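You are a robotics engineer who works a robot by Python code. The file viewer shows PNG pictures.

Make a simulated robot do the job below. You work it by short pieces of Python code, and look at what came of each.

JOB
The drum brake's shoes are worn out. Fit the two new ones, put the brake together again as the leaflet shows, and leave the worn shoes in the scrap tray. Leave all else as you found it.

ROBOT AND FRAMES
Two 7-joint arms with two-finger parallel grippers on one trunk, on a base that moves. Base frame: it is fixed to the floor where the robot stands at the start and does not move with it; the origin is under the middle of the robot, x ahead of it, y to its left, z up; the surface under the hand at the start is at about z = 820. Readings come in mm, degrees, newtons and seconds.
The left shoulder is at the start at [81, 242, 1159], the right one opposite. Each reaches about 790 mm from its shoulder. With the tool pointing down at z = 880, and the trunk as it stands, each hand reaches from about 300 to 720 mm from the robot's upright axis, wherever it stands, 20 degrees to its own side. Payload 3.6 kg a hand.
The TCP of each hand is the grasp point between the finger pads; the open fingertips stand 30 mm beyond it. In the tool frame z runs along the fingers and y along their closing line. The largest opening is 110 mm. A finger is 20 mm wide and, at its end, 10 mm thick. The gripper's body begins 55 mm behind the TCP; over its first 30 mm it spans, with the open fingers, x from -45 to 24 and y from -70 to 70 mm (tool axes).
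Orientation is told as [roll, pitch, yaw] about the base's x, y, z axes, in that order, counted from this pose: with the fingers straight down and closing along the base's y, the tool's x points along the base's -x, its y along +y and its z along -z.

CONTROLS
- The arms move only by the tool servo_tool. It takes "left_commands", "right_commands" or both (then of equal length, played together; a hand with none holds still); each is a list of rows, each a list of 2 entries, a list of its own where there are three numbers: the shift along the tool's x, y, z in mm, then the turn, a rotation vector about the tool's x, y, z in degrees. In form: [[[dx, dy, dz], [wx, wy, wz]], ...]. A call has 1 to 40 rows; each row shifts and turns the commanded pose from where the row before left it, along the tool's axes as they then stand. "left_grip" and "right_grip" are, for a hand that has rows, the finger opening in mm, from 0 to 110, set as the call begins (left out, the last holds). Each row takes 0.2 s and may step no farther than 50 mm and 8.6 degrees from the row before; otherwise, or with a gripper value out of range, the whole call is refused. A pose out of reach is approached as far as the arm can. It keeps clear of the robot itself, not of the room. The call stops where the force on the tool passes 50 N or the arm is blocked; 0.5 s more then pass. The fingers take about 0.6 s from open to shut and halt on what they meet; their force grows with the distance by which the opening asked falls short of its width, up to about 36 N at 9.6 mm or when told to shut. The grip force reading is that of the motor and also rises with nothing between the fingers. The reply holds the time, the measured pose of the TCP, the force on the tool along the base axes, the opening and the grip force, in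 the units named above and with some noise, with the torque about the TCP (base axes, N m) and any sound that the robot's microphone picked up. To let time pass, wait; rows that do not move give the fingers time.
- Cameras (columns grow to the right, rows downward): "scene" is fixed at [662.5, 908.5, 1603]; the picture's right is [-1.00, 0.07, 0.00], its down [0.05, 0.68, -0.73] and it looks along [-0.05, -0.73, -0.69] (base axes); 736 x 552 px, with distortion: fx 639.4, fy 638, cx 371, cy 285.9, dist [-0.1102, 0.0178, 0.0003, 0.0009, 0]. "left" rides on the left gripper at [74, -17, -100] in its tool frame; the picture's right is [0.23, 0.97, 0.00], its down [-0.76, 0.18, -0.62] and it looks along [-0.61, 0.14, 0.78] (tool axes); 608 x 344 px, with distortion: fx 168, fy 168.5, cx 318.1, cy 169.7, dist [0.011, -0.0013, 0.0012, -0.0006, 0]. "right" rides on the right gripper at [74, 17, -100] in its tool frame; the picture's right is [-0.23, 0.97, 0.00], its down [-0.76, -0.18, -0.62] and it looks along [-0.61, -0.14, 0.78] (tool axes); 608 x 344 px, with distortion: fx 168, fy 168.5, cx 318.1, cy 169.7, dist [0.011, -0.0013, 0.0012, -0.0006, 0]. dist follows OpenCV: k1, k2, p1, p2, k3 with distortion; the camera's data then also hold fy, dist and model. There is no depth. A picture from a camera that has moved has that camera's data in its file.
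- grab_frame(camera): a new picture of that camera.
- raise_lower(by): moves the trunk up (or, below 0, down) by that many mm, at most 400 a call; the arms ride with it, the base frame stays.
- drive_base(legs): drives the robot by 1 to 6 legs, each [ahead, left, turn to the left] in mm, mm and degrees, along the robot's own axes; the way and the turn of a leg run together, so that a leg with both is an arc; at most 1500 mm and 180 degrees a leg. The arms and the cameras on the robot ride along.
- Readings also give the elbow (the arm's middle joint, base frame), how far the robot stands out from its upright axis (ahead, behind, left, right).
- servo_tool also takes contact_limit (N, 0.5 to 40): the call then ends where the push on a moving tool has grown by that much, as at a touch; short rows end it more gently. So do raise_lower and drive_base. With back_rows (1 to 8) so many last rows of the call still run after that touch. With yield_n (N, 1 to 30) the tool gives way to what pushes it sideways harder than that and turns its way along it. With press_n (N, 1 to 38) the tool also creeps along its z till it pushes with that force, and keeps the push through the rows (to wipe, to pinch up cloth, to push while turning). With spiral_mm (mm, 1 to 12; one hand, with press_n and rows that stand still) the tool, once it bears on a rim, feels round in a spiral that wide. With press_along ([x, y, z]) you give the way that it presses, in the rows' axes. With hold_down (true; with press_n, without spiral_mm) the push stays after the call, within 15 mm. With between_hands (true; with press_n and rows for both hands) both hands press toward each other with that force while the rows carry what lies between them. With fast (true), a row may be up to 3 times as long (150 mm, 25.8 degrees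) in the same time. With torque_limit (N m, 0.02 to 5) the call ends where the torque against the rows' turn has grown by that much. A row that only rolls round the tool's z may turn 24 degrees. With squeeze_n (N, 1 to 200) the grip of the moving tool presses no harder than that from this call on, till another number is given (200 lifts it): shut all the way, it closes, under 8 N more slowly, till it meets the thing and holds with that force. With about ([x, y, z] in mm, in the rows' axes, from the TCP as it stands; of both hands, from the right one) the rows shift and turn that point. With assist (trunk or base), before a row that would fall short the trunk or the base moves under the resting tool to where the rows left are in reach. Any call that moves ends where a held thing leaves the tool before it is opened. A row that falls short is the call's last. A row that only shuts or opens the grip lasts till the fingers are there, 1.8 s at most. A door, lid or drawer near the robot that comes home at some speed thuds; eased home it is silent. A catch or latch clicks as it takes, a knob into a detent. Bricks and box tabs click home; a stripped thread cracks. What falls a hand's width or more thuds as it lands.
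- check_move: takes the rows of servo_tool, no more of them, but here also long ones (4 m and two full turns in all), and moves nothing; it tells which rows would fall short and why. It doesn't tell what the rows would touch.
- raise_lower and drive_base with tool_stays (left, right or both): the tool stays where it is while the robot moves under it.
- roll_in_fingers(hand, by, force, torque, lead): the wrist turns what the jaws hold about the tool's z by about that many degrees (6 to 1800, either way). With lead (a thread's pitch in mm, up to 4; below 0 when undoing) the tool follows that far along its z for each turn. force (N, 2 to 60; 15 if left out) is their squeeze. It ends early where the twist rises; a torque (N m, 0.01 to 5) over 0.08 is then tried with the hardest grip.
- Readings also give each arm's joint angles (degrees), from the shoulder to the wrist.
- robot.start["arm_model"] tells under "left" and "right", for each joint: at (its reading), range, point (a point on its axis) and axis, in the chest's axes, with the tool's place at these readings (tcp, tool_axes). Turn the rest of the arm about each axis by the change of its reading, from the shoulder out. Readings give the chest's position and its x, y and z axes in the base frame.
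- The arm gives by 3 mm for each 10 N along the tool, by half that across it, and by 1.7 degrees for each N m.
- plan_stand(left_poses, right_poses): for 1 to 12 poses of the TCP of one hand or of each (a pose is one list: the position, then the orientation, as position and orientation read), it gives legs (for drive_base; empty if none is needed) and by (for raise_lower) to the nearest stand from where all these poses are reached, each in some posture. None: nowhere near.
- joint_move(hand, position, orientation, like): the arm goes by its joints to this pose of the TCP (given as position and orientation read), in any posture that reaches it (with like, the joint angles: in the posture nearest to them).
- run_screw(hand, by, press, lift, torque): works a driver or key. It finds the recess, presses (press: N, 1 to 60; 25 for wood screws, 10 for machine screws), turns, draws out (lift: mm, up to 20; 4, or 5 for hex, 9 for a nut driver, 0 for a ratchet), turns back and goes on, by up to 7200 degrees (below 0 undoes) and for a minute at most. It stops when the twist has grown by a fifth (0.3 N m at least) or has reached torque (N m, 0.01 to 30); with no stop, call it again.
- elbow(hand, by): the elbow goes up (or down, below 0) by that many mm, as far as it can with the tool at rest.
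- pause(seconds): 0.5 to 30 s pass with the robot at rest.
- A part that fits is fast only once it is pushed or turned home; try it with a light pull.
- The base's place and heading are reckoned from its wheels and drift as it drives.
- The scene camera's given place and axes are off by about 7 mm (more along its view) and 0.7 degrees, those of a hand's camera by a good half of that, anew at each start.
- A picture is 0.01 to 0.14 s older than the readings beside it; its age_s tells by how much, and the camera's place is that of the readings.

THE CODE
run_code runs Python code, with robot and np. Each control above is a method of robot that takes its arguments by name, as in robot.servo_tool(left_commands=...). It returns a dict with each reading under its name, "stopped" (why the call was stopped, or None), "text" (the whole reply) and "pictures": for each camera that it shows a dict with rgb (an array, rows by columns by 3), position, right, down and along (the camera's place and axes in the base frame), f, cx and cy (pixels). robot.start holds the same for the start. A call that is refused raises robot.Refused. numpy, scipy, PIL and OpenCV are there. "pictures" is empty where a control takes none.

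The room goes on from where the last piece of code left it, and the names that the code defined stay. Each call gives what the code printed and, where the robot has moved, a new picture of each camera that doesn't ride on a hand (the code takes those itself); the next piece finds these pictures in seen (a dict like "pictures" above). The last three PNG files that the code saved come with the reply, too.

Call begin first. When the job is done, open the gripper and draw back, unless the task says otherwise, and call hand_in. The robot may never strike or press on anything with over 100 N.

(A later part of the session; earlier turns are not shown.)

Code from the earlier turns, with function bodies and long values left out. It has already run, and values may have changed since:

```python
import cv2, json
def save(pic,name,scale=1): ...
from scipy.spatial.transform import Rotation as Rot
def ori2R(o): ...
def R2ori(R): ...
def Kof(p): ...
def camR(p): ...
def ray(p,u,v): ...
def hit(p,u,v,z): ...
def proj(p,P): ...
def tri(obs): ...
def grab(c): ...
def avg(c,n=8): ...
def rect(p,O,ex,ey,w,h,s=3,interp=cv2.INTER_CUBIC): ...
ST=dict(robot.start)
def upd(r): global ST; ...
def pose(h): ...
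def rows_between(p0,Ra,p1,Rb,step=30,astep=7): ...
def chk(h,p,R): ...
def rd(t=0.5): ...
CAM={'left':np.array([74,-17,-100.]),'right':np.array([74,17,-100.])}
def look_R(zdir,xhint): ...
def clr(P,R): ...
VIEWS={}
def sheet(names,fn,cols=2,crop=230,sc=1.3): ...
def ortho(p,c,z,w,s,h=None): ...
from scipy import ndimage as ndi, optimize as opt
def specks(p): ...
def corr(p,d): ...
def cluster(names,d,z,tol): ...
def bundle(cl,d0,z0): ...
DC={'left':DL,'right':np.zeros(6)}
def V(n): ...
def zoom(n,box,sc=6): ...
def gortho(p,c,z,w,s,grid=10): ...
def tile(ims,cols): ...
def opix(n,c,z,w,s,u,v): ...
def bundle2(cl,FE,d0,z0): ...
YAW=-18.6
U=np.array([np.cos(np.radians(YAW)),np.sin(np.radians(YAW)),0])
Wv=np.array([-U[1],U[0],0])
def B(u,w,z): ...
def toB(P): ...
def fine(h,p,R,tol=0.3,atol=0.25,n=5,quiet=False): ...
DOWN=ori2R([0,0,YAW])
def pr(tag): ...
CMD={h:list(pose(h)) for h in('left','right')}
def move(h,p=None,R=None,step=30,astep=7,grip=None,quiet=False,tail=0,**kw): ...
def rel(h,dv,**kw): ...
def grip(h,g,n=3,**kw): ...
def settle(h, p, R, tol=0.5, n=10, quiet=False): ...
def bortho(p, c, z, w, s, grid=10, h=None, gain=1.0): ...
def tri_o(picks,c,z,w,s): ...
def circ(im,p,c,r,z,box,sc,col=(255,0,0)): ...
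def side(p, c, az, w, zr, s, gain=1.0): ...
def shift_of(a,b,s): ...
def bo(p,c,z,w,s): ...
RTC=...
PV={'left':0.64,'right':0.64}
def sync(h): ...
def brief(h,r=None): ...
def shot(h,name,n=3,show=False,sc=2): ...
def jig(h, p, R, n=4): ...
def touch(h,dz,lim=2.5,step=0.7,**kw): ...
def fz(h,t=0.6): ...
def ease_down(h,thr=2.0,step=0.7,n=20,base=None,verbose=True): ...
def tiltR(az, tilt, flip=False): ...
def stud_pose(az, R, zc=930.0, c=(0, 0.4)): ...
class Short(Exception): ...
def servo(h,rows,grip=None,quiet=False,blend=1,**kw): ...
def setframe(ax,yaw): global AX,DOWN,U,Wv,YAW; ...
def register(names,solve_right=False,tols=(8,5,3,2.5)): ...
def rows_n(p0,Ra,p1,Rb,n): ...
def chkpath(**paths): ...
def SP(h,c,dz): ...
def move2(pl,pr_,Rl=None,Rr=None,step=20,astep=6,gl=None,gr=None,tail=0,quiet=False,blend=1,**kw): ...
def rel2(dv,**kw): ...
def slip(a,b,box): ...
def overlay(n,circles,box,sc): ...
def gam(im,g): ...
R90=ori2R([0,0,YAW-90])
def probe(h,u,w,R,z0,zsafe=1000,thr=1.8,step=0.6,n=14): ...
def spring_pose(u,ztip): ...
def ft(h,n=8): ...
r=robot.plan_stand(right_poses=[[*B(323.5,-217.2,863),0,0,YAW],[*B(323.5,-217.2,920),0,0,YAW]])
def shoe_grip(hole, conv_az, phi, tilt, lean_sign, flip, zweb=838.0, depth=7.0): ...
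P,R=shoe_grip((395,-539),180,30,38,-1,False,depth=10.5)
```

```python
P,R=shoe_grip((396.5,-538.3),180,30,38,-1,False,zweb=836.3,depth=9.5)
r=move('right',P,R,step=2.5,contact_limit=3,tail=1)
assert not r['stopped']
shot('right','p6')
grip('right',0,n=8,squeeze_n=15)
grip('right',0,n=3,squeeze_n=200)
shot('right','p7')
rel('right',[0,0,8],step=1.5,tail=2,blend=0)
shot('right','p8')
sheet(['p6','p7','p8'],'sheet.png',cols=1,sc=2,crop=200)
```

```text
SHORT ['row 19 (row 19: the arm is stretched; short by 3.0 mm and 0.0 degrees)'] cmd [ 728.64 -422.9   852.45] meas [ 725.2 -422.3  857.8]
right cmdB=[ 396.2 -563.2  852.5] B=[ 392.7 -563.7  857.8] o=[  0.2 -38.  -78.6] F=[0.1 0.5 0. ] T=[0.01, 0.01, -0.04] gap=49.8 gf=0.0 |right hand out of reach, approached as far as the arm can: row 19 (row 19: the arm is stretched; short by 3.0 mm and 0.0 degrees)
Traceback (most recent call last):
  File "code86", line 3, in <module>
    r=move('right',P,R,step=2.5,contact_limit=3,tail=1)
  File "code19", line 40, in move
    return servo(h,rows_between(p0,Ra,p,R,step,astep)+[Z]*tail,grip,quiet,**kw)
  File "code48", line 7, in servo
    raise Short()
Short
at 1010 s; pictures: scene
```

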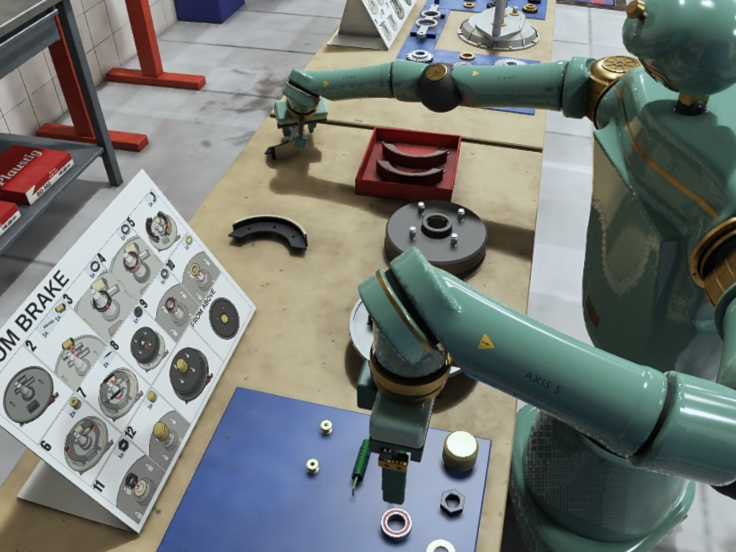

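```python
P,R=shoe_grip((396.5,-538.3),180,34,41,-1,False,zweb=836.5,depth=9.5)
chkpath(right=[(P+[-3,0,8],R,2),(P,R,2)])
move('right',P+[-3,0,8],R,step=2.5,astep=2,contact_limit=3,quiet=True)
r=move('right',P,R,step=2,contact_limit=3,tail=1)
assert not r['stopped']
print(ST['right_joint angles'])
shot('right','p6')
grip('right',0,n=8,squeeze_n=15)
grip('right',0,n=3,squeeze_n=200)
shot('right','p7')
rel('right',[-3,0,8],step=1.5,tail=2,blend=0)
shot('right','p8')
sheet(['p6','p7','p8'],'sheet.png',cols=1,sc=2,crop=200)
```

```text
every row is in reach
right cmdB=[ 397.6 -567.   851.7] B=[ 397.7 -566.6  851.2] o=[  0.1 -41.  -74.5] F=[-0.6 -0.2  0.1] T=[0.0, 0.03, 0.0] gap=49.8 gf=0.0
[98.0, 35.2, -121.6, 25.4, -121.0, 67.7, -118.5]
right cmdB=[ 397.6 -567.   851.7] B=[ 398.1 -566.6  851.6] o=[  0.  -41.  -74.4] F=[-0.5 -0.2  1.8] T=[-0.04, -0.03, 0.06] gap=33.9 gf=12.2 |right_mean force: [-0.21, -0.54, 1.48]
right cmdB=[ 397.6 -567.   851.7] B=[ 397.7 -566.2  851.6] o=[  0.  -41.1 -74.5] F=[ 0.6 -1.9  2.6] T=[0.2, -0.02, -0.03] gap=33.5 gf=34.7 |right_mean force: [0.03, -1.36, 2.82]
right cmdB=[ 394.8 -567.9  859.7] B=[ 393.8 -569.9  860.7] o=[ -0.2 -41.  -74.4] F=[ 1.   0.5 -2.8] T=[-0.08, 0.01, 0.01] gap=33.7 gf=34.4 |right_mean force: [0.24, 0.01, -2.66]
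at 1019 s; pictures: scene, sheet.png
```

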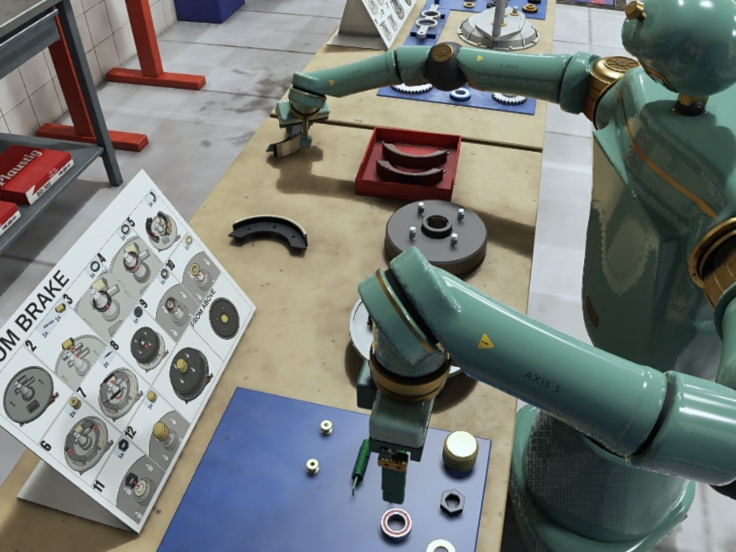

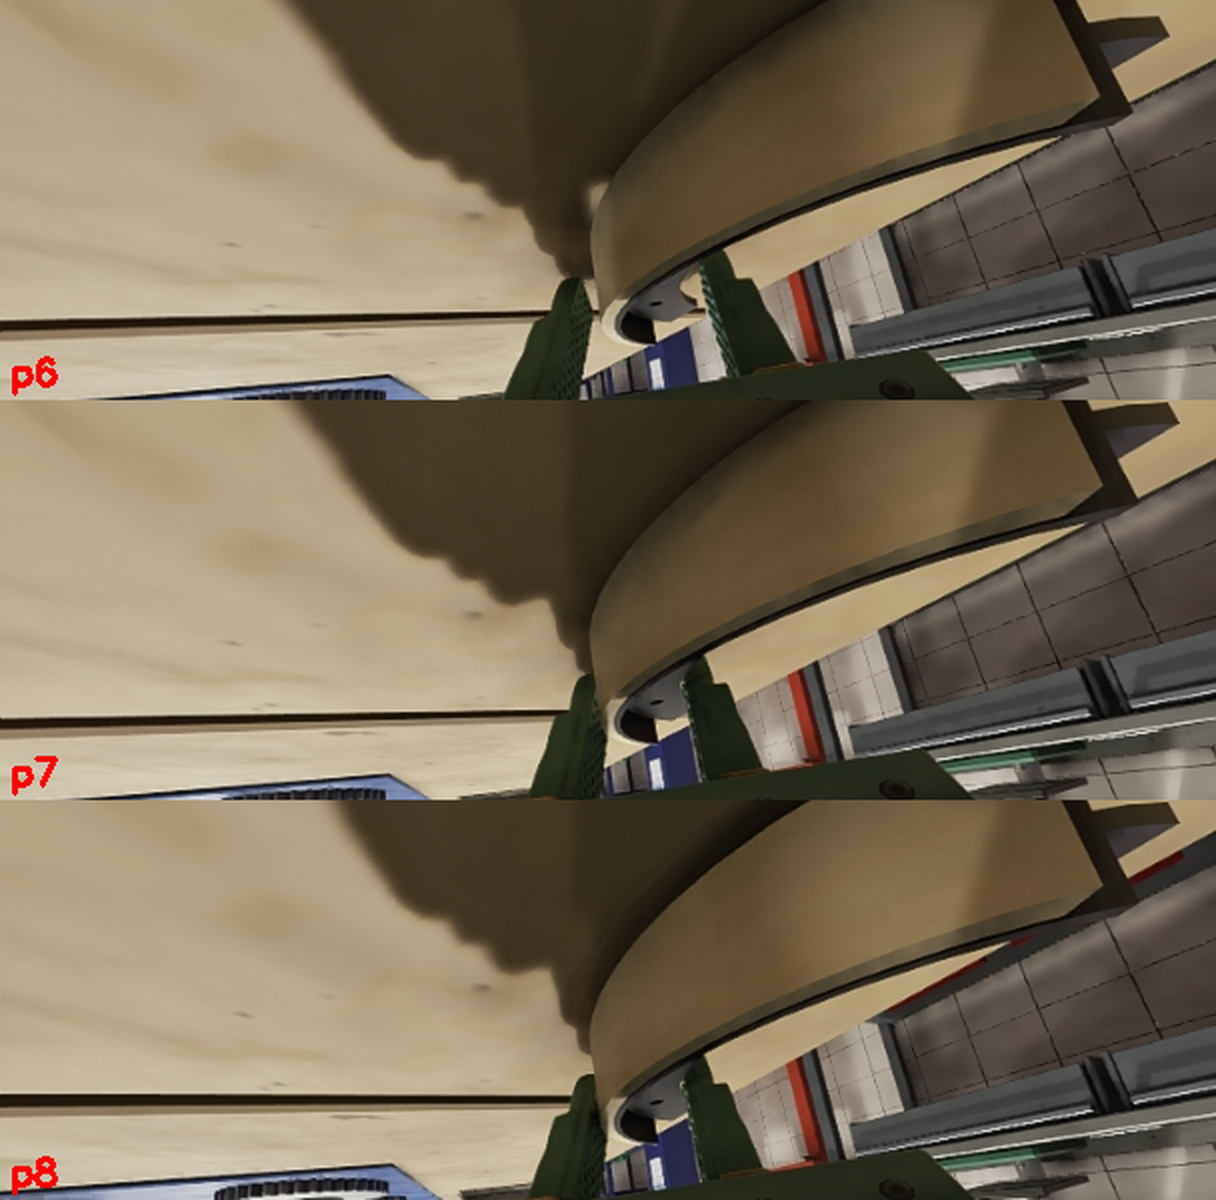

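```python
dvB=(287-396.5)*U+(-400+538.3)*Wv
rel('right',[-6,0,8],step=3,quiet=True,blend=0)
r=move('right',P+dvB+[0,0,16],R,step=8,contact_limit=4)
assert not r['stopped']
r=move('right',P+dvB+[0,0,4],R,step=2,contact_limit=3)
ease_down('right',thr=3,n=10)
grip('right',50,n=4)
rel('right',[-10,5,60],step=6,quiet=True)
rel('right',[0,0,40],quiet=True)
move('right',B(283.4,-400,960),R90,quiet=True,grip=46)
shot('right','p9')
move('right',B(283.4,-400,905),R90,step=10,quiet=True);jig('right',B(283.4,-400,900),R90,4)
shot('right','p10');print(ST['right_joint angles'])
save(np.hstack([bortho(V(n),(300,-400),837.2,180,4.5,gain=1.8) for n in ('p9','p10')]),'o.png')
```

```text
right cmdB=[ 288.1 -428.9  868. ] B=[ 288.2 -429.5  869.2] o=[ -0.1 -41.2 -74.3] F=[ 0.2  1.1 -2.8] T=[-0.09, 0.0, 0.01] gap=33.7 gf=34.9
right cmdB=[ 288.1 -428.9  856. ] B=[ 289.1 -429.5  857.8] o=[ -0.2 -41.1 -74.4] F=[-0.7 -0.4 -3.3] T=[-0.05, 0.02, 0.01] gap=33.7 gf=34.5
   855.3 855.6 [-0.16  0.29 -2.84] 
   854.6 855.6 [ 0.14  0.05 -2.78] 
   853.9 854.5 [ 0.16  0.11 -2.64] 
   853.2 854.0 [-0.13 -0.19 -2.6 ] 
   852.5 853.5 [ 0.1  -0.38 -2.69] 
   851.8 853.5 [-0.09  0.06 -3.16] 
   851.1 852.7 [-0.04 -0.05 -2.43] 
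   850.4 851.9 [-0.13 -0.05 -1.55] 
   849.7 851.8 [ 0.12 -0.05 -1.45] 
   849.0 851.8 [ 1.27 -0.65  1.84] 
right cmdB=[ 288.1 -428.9  849. ] B=[ 288.1 -428.   852.2] o=[  0.  -41.  -74.6] F=[ 0.5 -0.3 -0.3] T=[0.0, 0.01, 0.01] gap=50.5 gf=0.0 |right_mean force: [0.14, -0.1, -0.49]
right cmdB=[ 283.5 -400.1  900.1] B=[ 284.3 -400.7  900.8] o=[   0.    -0.2 -108.3] F=[-0.1 -0.2  0.4] T=[-0.01, 0.0, -0.01] gap=45.7 gf=0.2
[112.9, 48.5, -110.7, 64.5, -107.9, 97.1, -87.3]
at 1051 s; pictures: scene, o.png
```

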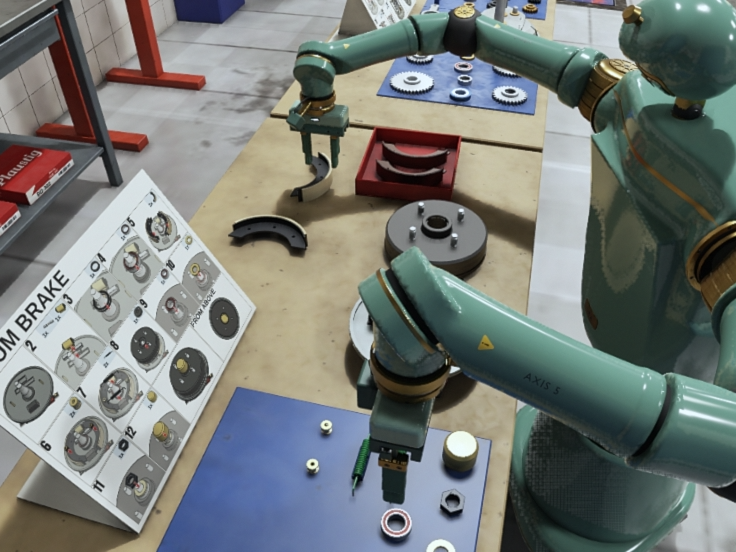

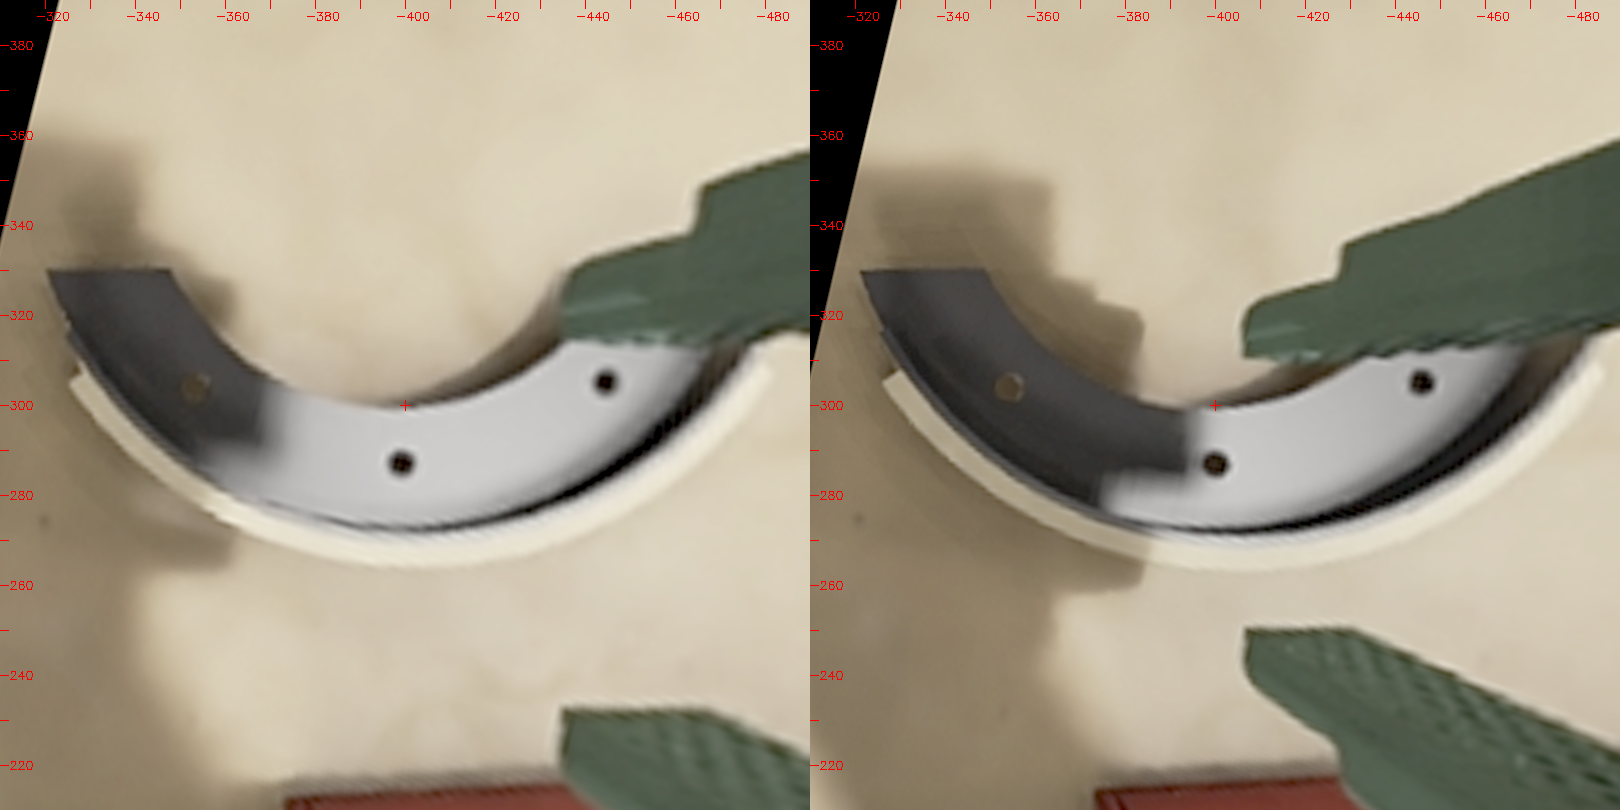

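```python
RB=ori2R([0,0,YAW-90+0.7])
r=move('right',B(282.9,-400.2,862),RB,step=2.5,contact_limit=3,tail=1)
assert not r['stopped']
grip('right',0,n=8,squeeze_n=15)
grip('right',0,n=3,squeeze_n=200)
shot('right','q1')
rel('right',[0,0,60],step=5,tail=2,blend=0)
shot('right','q2')
def toolcam(n):
    p=dict(VIEWS[n]);h=p['hand'];p['position']=CAM[h].copy();p['right'],p['down'],p['along']=RTC[h].T
    return corr(p,DC[h])
def tortho(n,zt,xr,yr,s,gain=1.6):
    # tool frame: picture up=+x, right=+y
    im=rect(toolcam(n),np.array([xr[1],yr[0],zt],float),np.array([0,1.,0]),np.array([-1.,0,0]),yr[1]-yr[0],xr[1]-xr[0],s)
    im=gam(im,gain).copy()
    for k in range(int(np.ceil(xr[0]/10)*10),int(xr[1]),10):
        v=int(round((xr[1]-k)*s));cv2.line(im,(0,v),(8,v),(255,0,0),1);cv2.putText(im,str(k),(9,v+4),0,0.4,(255,0,0),1)
    for k in range(int(np.ceil(yr[0]/10)*10),int(yr[1]),10):
        u=int(round((k-yr[0])*s));cv2.line(im,(u,0),(u,8),(255,0,0),1);cv2.putText(im,str(k),(u-8,20),0,0.4,(255,0,0),1)
    return im
save(np.hstack([tortho(n,24,(-20,85),(-25,55),5) for n in ('j5','j16','q1','q2')]),'o.png')
```

```text
right cmdB=[ 283.  -400.2  862. ] B=[ 283.7 -400.   861.6] o=[  -0.1   -0.1 -107.9] F=[-0.4 -0.4  0.2] T=[-0.01, -0.01, 0.01] gap=45.7 gf=0.0
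right cmdB=[ 283.  -400.2  862. ] B=[ 283.8 -400.3  862.9] o=[  -0.1   -0.1 -107.9] F=[-0.5 -0.5  2. ] T=[-0.03, -0.06, 0.0] gap=33.5 gf=13.6 |right_mean force: [-0.78, -0.14, 1.24]
right cmdB=[ 283.  -400.2  862. ] B=[ 283.6 -400.2  862.9] o=[  -0.1   -0.1 -107.9] F=[1. 0. 2.] T=[-0.05, 0.01, 0.0] gap=33.0 gf=35.0 |right_mean force: [0.46, -0.54, 1.77]
right cmdB=[ 283.  -400.2  922. ] B=[ 284.1 -401.2  923.3] o=[  -0.2   -0.1 -107.9] F=[ 0.3 -0.8 -2.9] T=[-0.02, 0.01, -0.01] gap=33.0 gf=34.3 |right_mean force: [-0.1, 0.32, -2.53]
at 1061 s; pictures: scene, o.png
```

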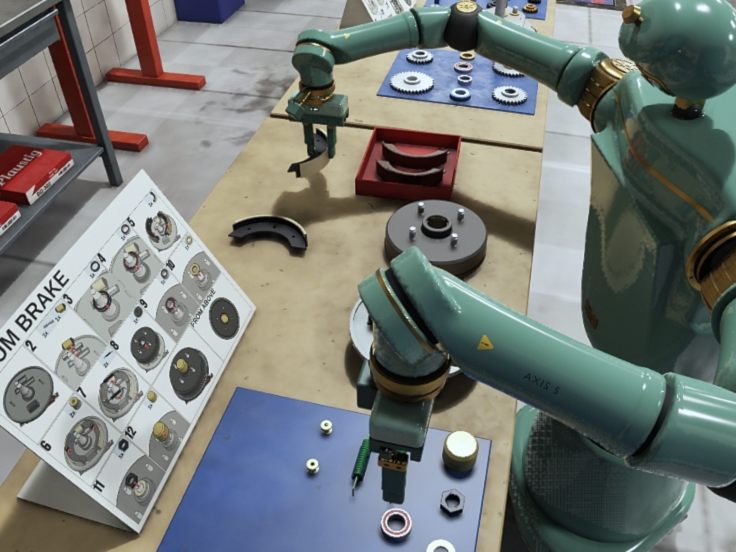

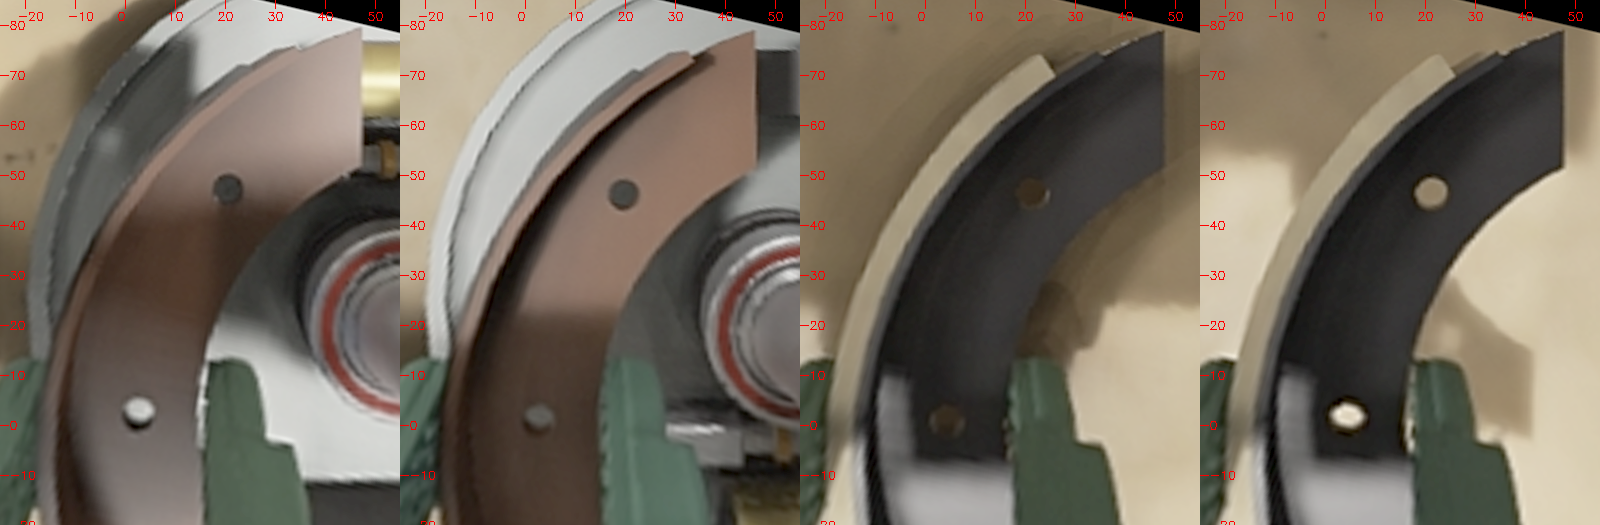

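```python
RS=ori2R([0,0,YAW-180-0.6])
move('right',B(240,-350,1025),RB,step=15,quiet=True)
move('right',B(130,-150,1025),RS,step=15,astep=5,quiet=True)
move('right',B(2.1,72.6,1025),RS,step=15,quiet=True)
move('right',B(2.1,72.6,965),RS,step=8,quiet=True,contact_limit=4)
for i in range(6): servo('right',rows_between(*CMD['right'],B(2.1,72.6,950+2*(i%2==0)),RS),quiet=True) if False else None
def jigw(h,p,R,n=6,sag=0.0):
    # like jig, for a held load: average the readings, then correct the command
    p=np.array(p,float);E=[];Ro=[]
    for i in range(n):
        q=p+[0,0,2.0*((n-1-i)%2)];move(h,q,R,quiet=True,blend=0)
        E.append(pose(h)[0]-q);Ro.append(Rot.from_matrix(R.T@pose(h)[1]).as_rotvec())
    e=np.mean(E,0);e[2]+=sag;k=PV[h]/(PV[h]+0.75/n);PV[h]*=(1-k)
    print('mean err',np.array([e@U,e@Wv,e[2]]),'k',round(k,2),'rot',np.degrees(np.mean(Ro,0)))
    CMD[h][0]=CMD[h][0]+k*e;CMD[h][1]=CMD[h][1]@Rot.from_rotvec(0.7*np.mean(Ro,0)).as_matrix()
    return move(h,p,R,blend=0)
PV['right']=max(PV['right'],0.5)
jigw('right',B(2.1,72.6,945),RS,8,sag=0.7)
shot('right','q3')
r=move('right',B(2.1,72.6,931),RS,step=1.5,contact_limit=2.5,blend=0)
shot('right','q4')
save(np.hstack([gam(zoom(n,(260,0,400,200),4),1.6) for n in ('q3','q4','j15')]),'o.png')
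```

```text
mean err [1.37 0.46 1.  ] k 0.85 rot [-0.14 -0.21 -0.05]
right cmdB=[  2.1  72.6 945. ] B=[  2.5  74.5 943.5] o=[  0.1  -0.2 160.9] F=[-0.7  0.6 -1.9] T=[0.01, -0.02, -0.01] gap=33.0 gf=34.6
right cmdB=[  2.1  72.6 931. ] B=[  1.7  73.2 929.9] o=[  0.    0.2 160.9] F=[-0.7 -0.3 -3. ] T=[0.04, 0.0, 0.0] gap=33.0 gf=34.6
at 1084 s; pictures: scene, o.png
```

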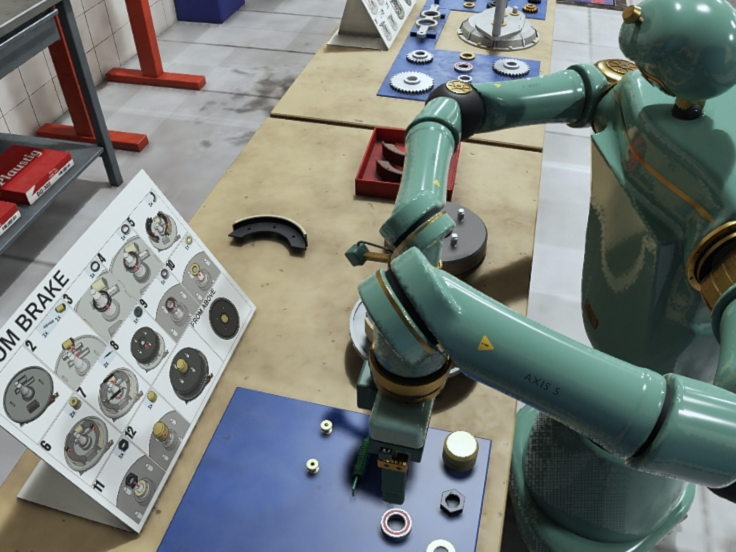

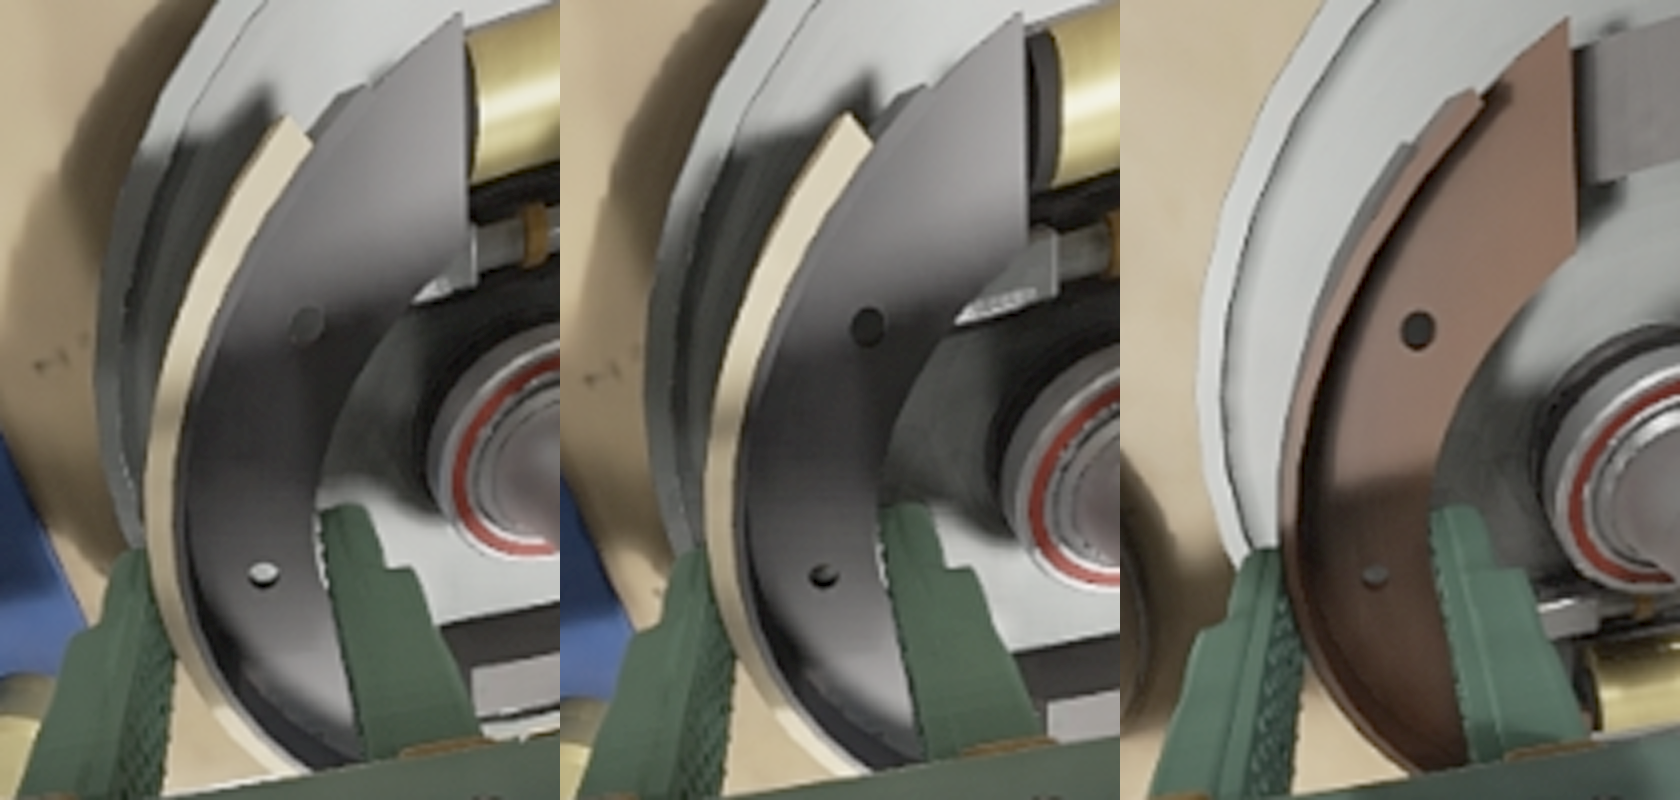

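```python
def bF(f): f=np.array(f);return np.array([f@U,f@Wv,f[2]]).round(1)
def insert(h,zend,step=1.0,flim=3.5,comply=0.12,f0=None):
    # step down; give way sideways to the measured force; stop on a rise of the upward force
    f0=fz(h) if f0 is None else f0
    while CMD[h][0][2]>zend+1e-3:
        f=np.array(ST.get(h+'_mean force',f0))-f0
        lat=np.array([f[0],f[1],0]);lat=lat*comply if np.linalg.norm(lat)>1.2 else lat*0
        r=rel(h,lat+[0,0,-min(step,CMD[h][0][2]-zend)],quiet=True,blend=0,tail=2)
        f=np.array(r[h+'_mean force'])-f0
        print('  ',toB(CMD[h][0]).round(1),ST[h+'_position'][2],bF(f),bF(np.array(ST[h+'_torque'])*100),r.get('heard',''))
        if f[2]>flim or r['stopped']:return False
    return True
F0=fz('right',1)
insert('right',916,f0=F0)
shot('right','q5')
save(np.hstack([gam(zoom(n,(260,0,400,200),4),1.6) for n in ('q4','q5','j4')]),'o.png')
```

```text
[  2.1  72.6 930. ] 930.1 [ 0.1 -0.1  0.3] [ 6.6 -0.9  0. ] 
   [  2.1  72.6 929. ] 929.7 [ 0.4 -0.1 -0.2] [1.6 1.6 1. ] 
   [  2.1  72.6 928. ] 926.9 [ 0.  -0.1  0.3] [3.8 1.3 2. ] 
   [  2.1  72.6 927. ] 925.3 [-0.3  0.4 -0.2] [4.7 1.6 0. ] 
   [  2.1  72.6 926. ] 925.5 [ 0.1  0.4 -0.3] [ 2.2 -0.3 -1. ] 
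   [  2.1  72.6 925. ] 925.9 [0.2 0.1 0.4] [ 0.3  2.2 -1. ] 
   [  2.1  72.6 924. ] 925.6 [ 0.2 -0.2  0.2] [ 2.2 -0.3 -2. ] 
   [  2.1  72.6 923. ] 921.1 [0.3 0.1 0.3] [-4.4 -2.5 -3. ] 
   [  2.1  72.6 922. ] 921.1 [0.  0.3 0.1] [0.6 1.3 1. ] 
   [  2.1  72.6 921. ] 920.7 [0.7 0.4 0.5] [-2.8 -1.   1. ] 
   [  2.1  72.6 920. ] 920.3 [-0.3  0.3  0.1] [ 1.6 -1.6 -1. ] 
   [  2.1  72.6 919. ] 919.1 [-0.1  0.3  0.3] [4.7 1.6 0. ] 
   [  2.1  72.6 918. ] 918.3 [-0.  -0.5  0.5] [-1.6 -1.6 -3. ] 
   [  2.1  72.6 917. ] 916.3 [ 0.1 -0.1  0.1] [ 2.2 -0.3  0. ] 
   [  2.1  72.6 916. ] 915.0 [-0.4  0.3  0.2] [ 1.6 -1.6 -1. ]
at 1096 s; pictures: scene, o.png
```

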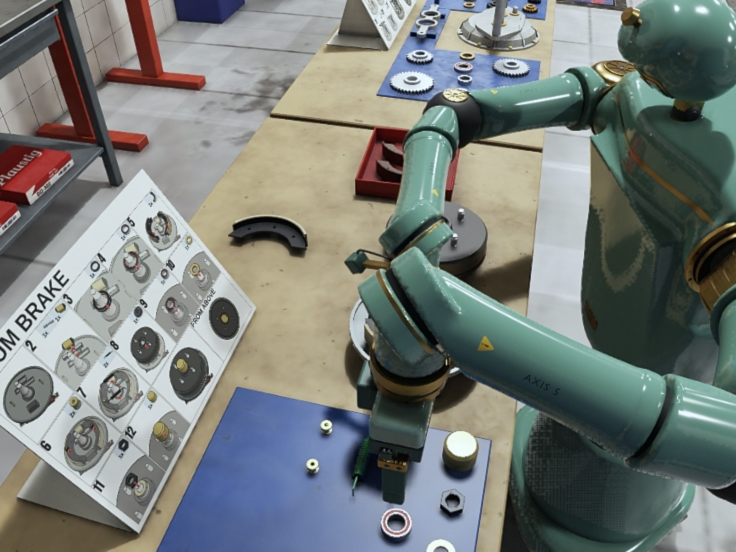

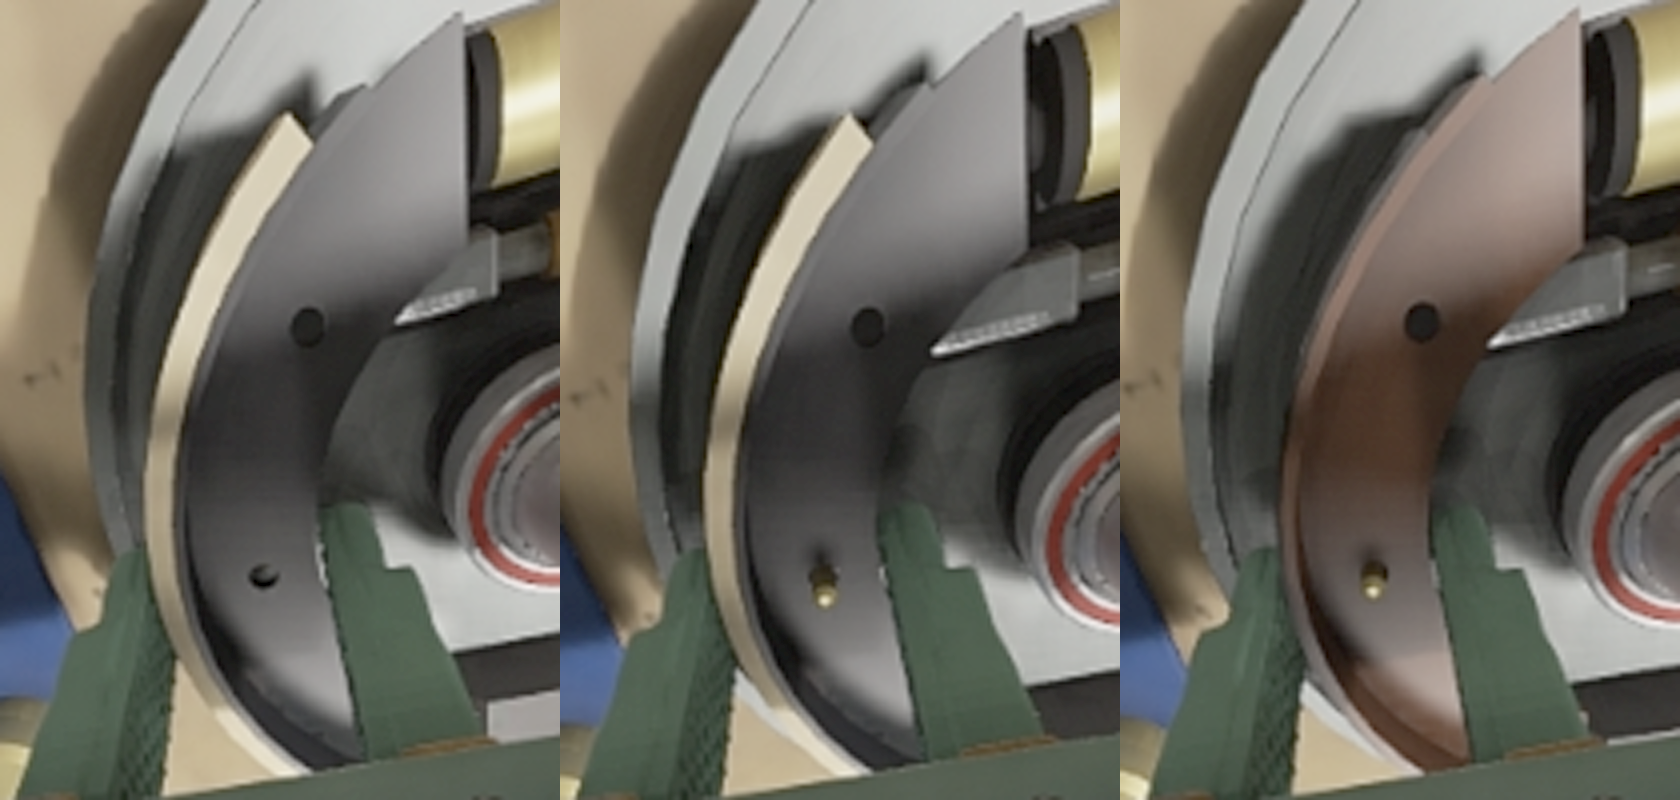

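```python
insert('right',907,step=0.8,f0=F0,flim=6)
grip('right',46,n=4)
shot('right','q6')
rel('right',[0,0,33],step=3,quiet=True)
shot('right','q7')
save(np.hstack([bortho(V(n),(0,50),888,170,5,gain=1.6,h=170) for n in ('j1','q7')]),'o.png')
```

```text
[  2.1  72.6 915.2] 914.5 [0.6 0.1 0. ] [ 2.2 -0.3  3. ] 
   [  2.1  72.6 914.4] 914.6 [-0.4  0.2  0.2] [0.6 4.4 3. ] 
   [  2.1  72.6 913.6] 914.1 [-0.4  0.2 -0. ] [ 2.2 -0.3  2. ] 
   [  2.1  72.6 912.8] 912.6 [ 0.7 -0.1  0.7] [1.6 4.7 3. ] 
   [  2.1  72.6 912. ] 912.2 [-0.  -1.   3.7] [ 0.6 17.1  0. ] 
   [  2.1  72.6 911.2] 912.2 [-0.  -1.2  6.2] [-3.2 22.1  7. ] 
right cmdB=[  2.1  72.6 911.2] B=[  2.6  72.9 912.6] o=[  0.2  -0.2 161. ] F=[-0.8 -0.2 -0.3] T=[0.01, -0.02, -0.03] gap=46.1 gf=0.0 |right_mean force: [-0.29, -0.26, -0.1]
at 1105 s; pictures: scene, o.png
```

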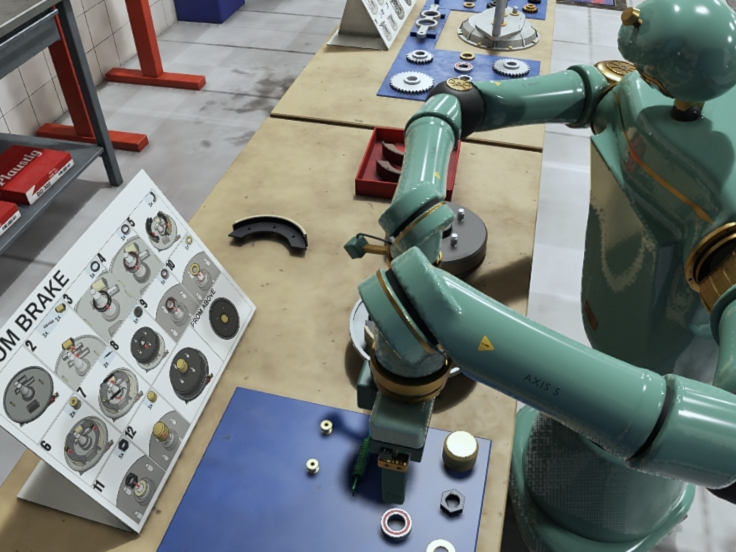

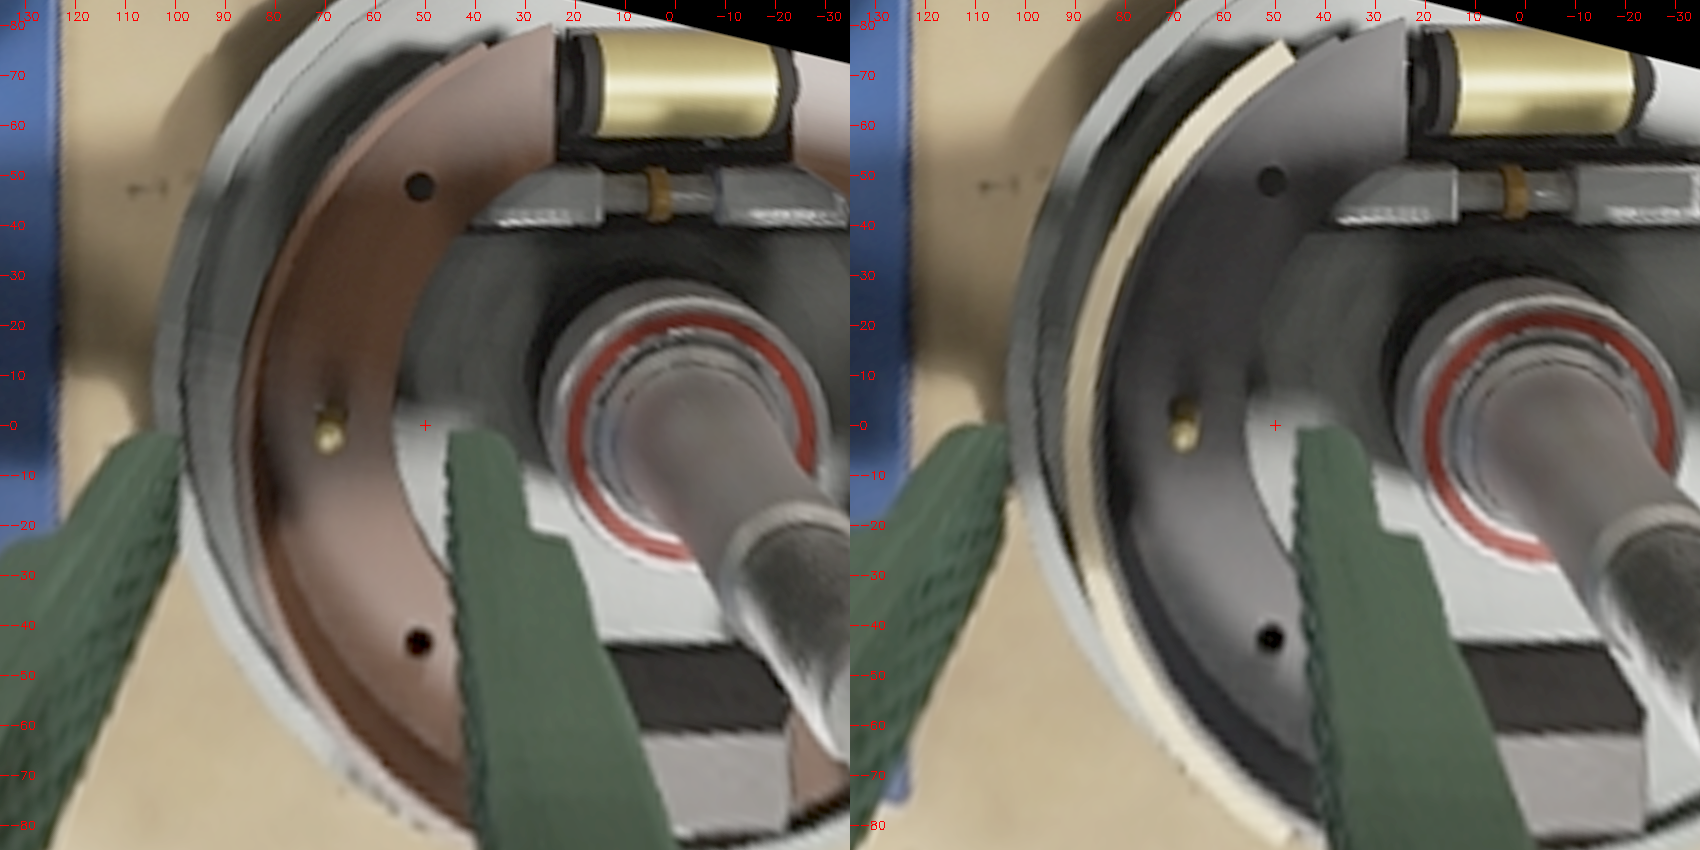

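```python
def blob(p,c,z,r=4.6,s=10,dark=True):
    # centre of a round hole near c (bench u,w), by fitting a circle to the strongest radial edge
    c=np.array(c,float)
    im=rect(p,B(c[0]+8,c[1]+8,z),-Wv,-U,16,16,s).astype(float).mean(2);im=np.log(ndi.gaussian_filter(im,2)+8)
    best=None;a=np.linspace(0,2*np.pi,48,endpoint=False)
    for du in np.arange(-2.5,2.51,0.1):
        for dw in np.arange(-2.5,2.51,0.1):
            f=lambda rr:ndi.map_coordinates(im,[(8-du-rr*np.cos(a))*s,(8-dw-rr*np.sin(a))*s],order=1)
            sc=np.abs(f(3.7)-f(2.1)).mean()
            if best is None or sc>best[0]:best=(sc,du,dw)
    return c+best[1:]
def fixshift(a,b,c,z,w):
    A=bo(V(a),c,z,w,6);Bb=bo(V(b),c,z,w,6);return shift_of(A,Bb,6)
def shoe_err(ref,cur,hole,fix):
    fs=np.mean([fixshift(ref,cur,c,z,w) for c,z,w in fix],0)
    print('  fixed',[fixshift(ref,cur,c,z,w) for c,z,w in fix])
    return [blob(V(cur),h,888)-blob(V(ref),h,888)-fs for h in hole]
FIXL=[((44,5),882,24),((8,20),896,20),((66,12),890,22)]
print(shoe_err('j1','q7',[(48,51),(-43,51)],FIXL))
print(shoe_err('j2','q6',[(48,51),(-43,51)],FIXL))
move('right',B(2.1,72.6,912),RS,step=2.5,contact_limit=3,quiet=True)
grip('right',0,n=8,squeeze_n=15,quiet=True);grip('right',0,n=3,squeeze_n=200)
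rel('right',[0,0,3],blend=0,quiet=True)
rel('right',-0.8*U-1.0*Wv,blend=0,tail=2)
rel('right',[0,0,-2.2],blend=0,tail=2)
shot('right','q8')
print(shoe_err('j2','q8',[(48,51)],FIXL))
save(np.hstack([bortho(V(n),(20,45),888,120,7,gain=1.6) for n in ('j2','q8')]),'o.png')
```

```text
fixed [array([ 0.49, -1.31], dtype=float32), array([ 0.18, -1.27], dtype=float32), array([ 0.43, -1.07], dtype=float32)]
[array([0.83, 0.81]), array([0.33, 0.91])]
  fixed [array([-0.08, -0.72], dtype=float32), array([-0.27, -1.07], dtype=float32), array([-0.2 , -0.85], dtype=float32)]
[array([0.79, 0.58]), array([0.69, 0.28])]
right cmdB=[  2.2  72.7 911.9] B=[  2.5  73.4 911. ] o=[  0.    0.3 160.9] F=[ 0.5 -0.9  0.2] T=[0.06, 0.02, -0.03] gap=33.3 gf=35.3 |right_mean force: [0.24, -0.09, -0.14]
right cmdB=[  1.4  71.7 914.9] B=[  2.1  72.4 913.3] o=[ -0.1   0.3 160.9] F=[ 1.   0.3 -3.4] T=[0.1, -0.02, -0.01] gap=33.3 gf=35.2 |right_mean force: [0.25, 0.86, -2.51]
right cmdB=[  1.4  71.7 912.7] B=[  1.3  73.  912.1] o=[  0.    0.3 160.9] F=[ 0.3  0.7 -1.5] T=[-0.03, -0.01, 0.03] gap=33.3 gf=34.6 |right_mean force: [-0.28, 0.06, -2.12]
  fixed [array([-0.07, -1.04], dtype=float32), array([-0.91, -1.11], dtype=float32), array([-0.25, -1.12], dtype=float32)]
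[array([-0.19, -0.11])]
at 1114 s; pictures: scene, o.png
```

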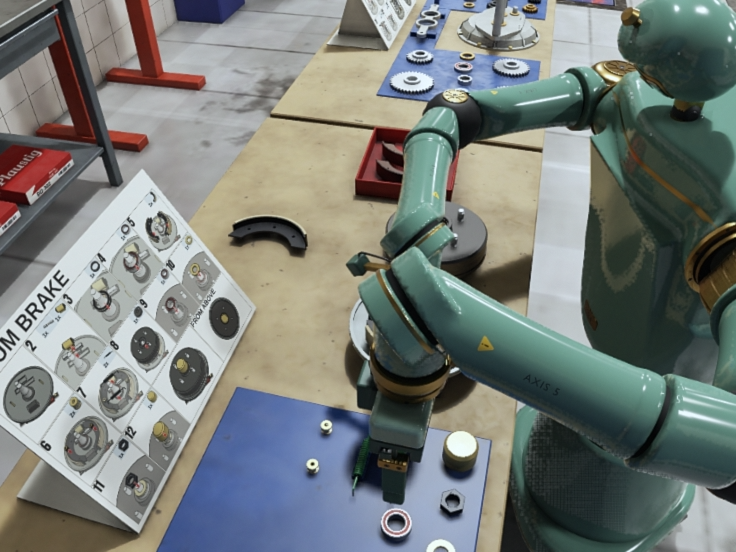

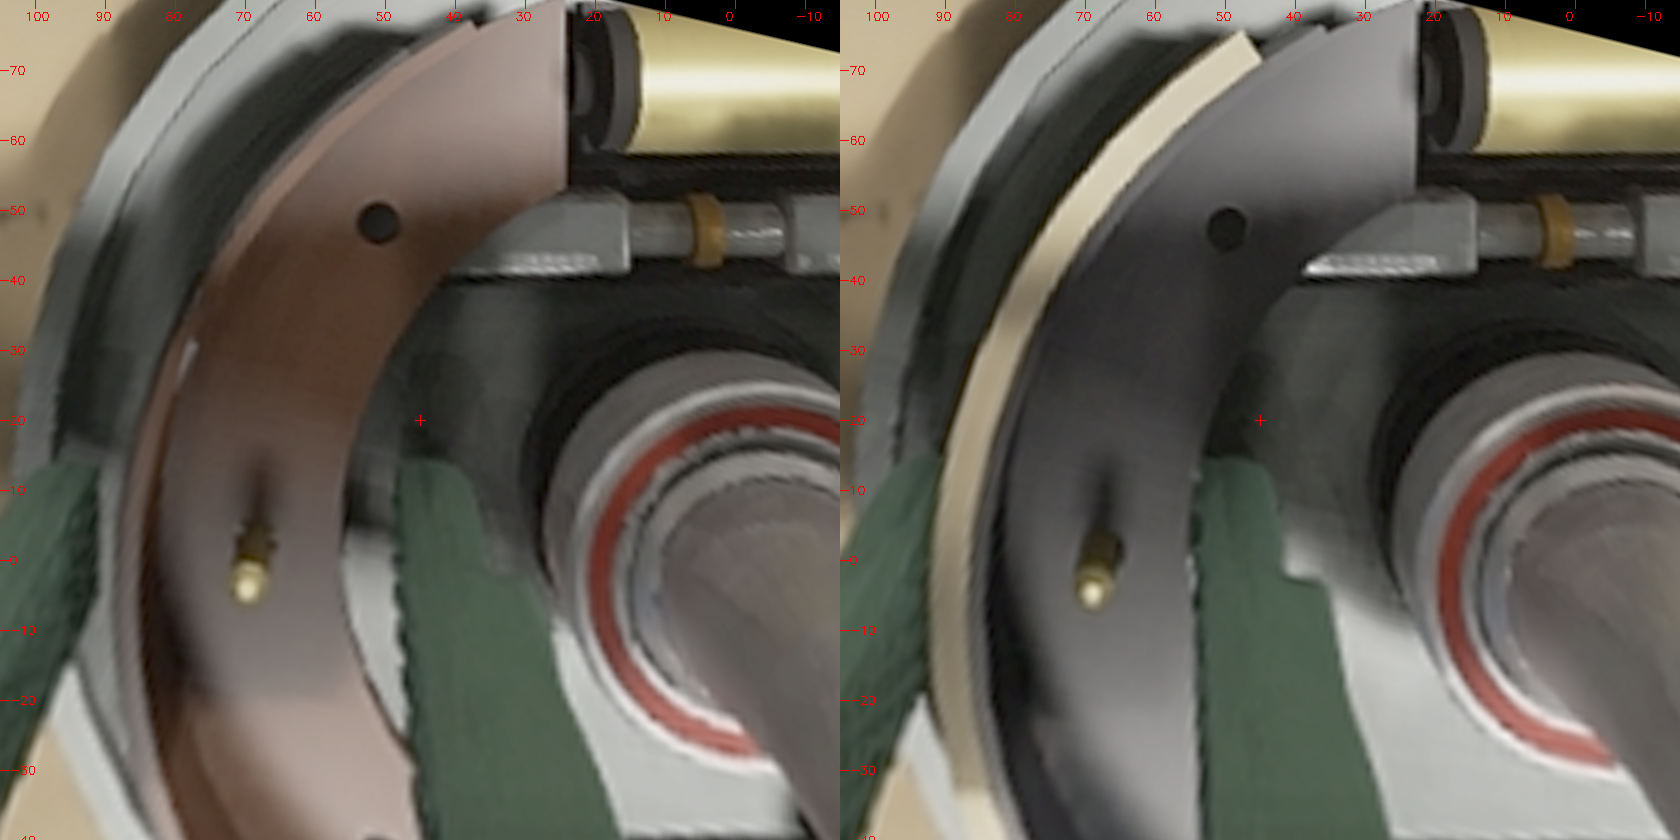

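```python
ease_down('right',thr=3.5,step=0.5,n=6)
grip('right',46,n=4)
rel('right',[0,0,33],step=3,quiet=True)
shot('right','q9');print(shoe_err('j1','q9',[(48,51),(-43,51)],FIXL))
move('right',B(2,72,1020),RS,step=15,quiet=True)
move('right',B(130,-130,1020),R90,quiet=True)
PA,RA=shoe_grip((323.5,-213.5),-90,0,20,-1,False,zweb=836.5,depth=9)
move('right',B(260,-217,960),RA,quiet=True,grip=50)
move('right',PA+[0,0,48],RA,step=15,quiet=True);jig('right',PA+[0,0,45],RA,4)
shot('right','q10');print(ST['right_joint angles'])
save(np.hstack([bortho(V(n),(323,-200),838,180,4.5,gain=1.8) for n in ('p2','q10')]),'o.png')
```

```text
912.2 912.1 [ 0.48 -0.27 -1.87] 
   911.7 912.1 [-0.53 -0.66  1.53] 
right cmdB=[  1.4  71.7 911.7] B=[  1.7  70.8 910.7] o=[  0.    0.3 160.9] F=[-0.5  0.2  0.7] T=[0.02, 0.02, 0.0] gap=46.4 gf=0.0 |right_mean force: [-0.21, -0.07, 0.5]
  fixed [array([ 0.46, -1.31], dtype=float32), array([ 0.22, -1.22], dtype=float32), array([ 0.46, -0.99], dtype=float32)]
[array([-0.38, -0.03]), array([-0.38, -0.03])]
right cmdB=[ 316.4 -217.2  901.3] B=[ 316.9 -217.9  901.9] o=[  0.1 -20.2 -18.7] F=[ 0.3 -0.1 -0.7] T=[-0.01, -0.02, -0.03] gap=50.1 gf=0.0
[112.4, 28.1, -113.7, 65.1, -113.0, 76.2, -143.4]
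at 1132 s; pictures: scene, o.png
```

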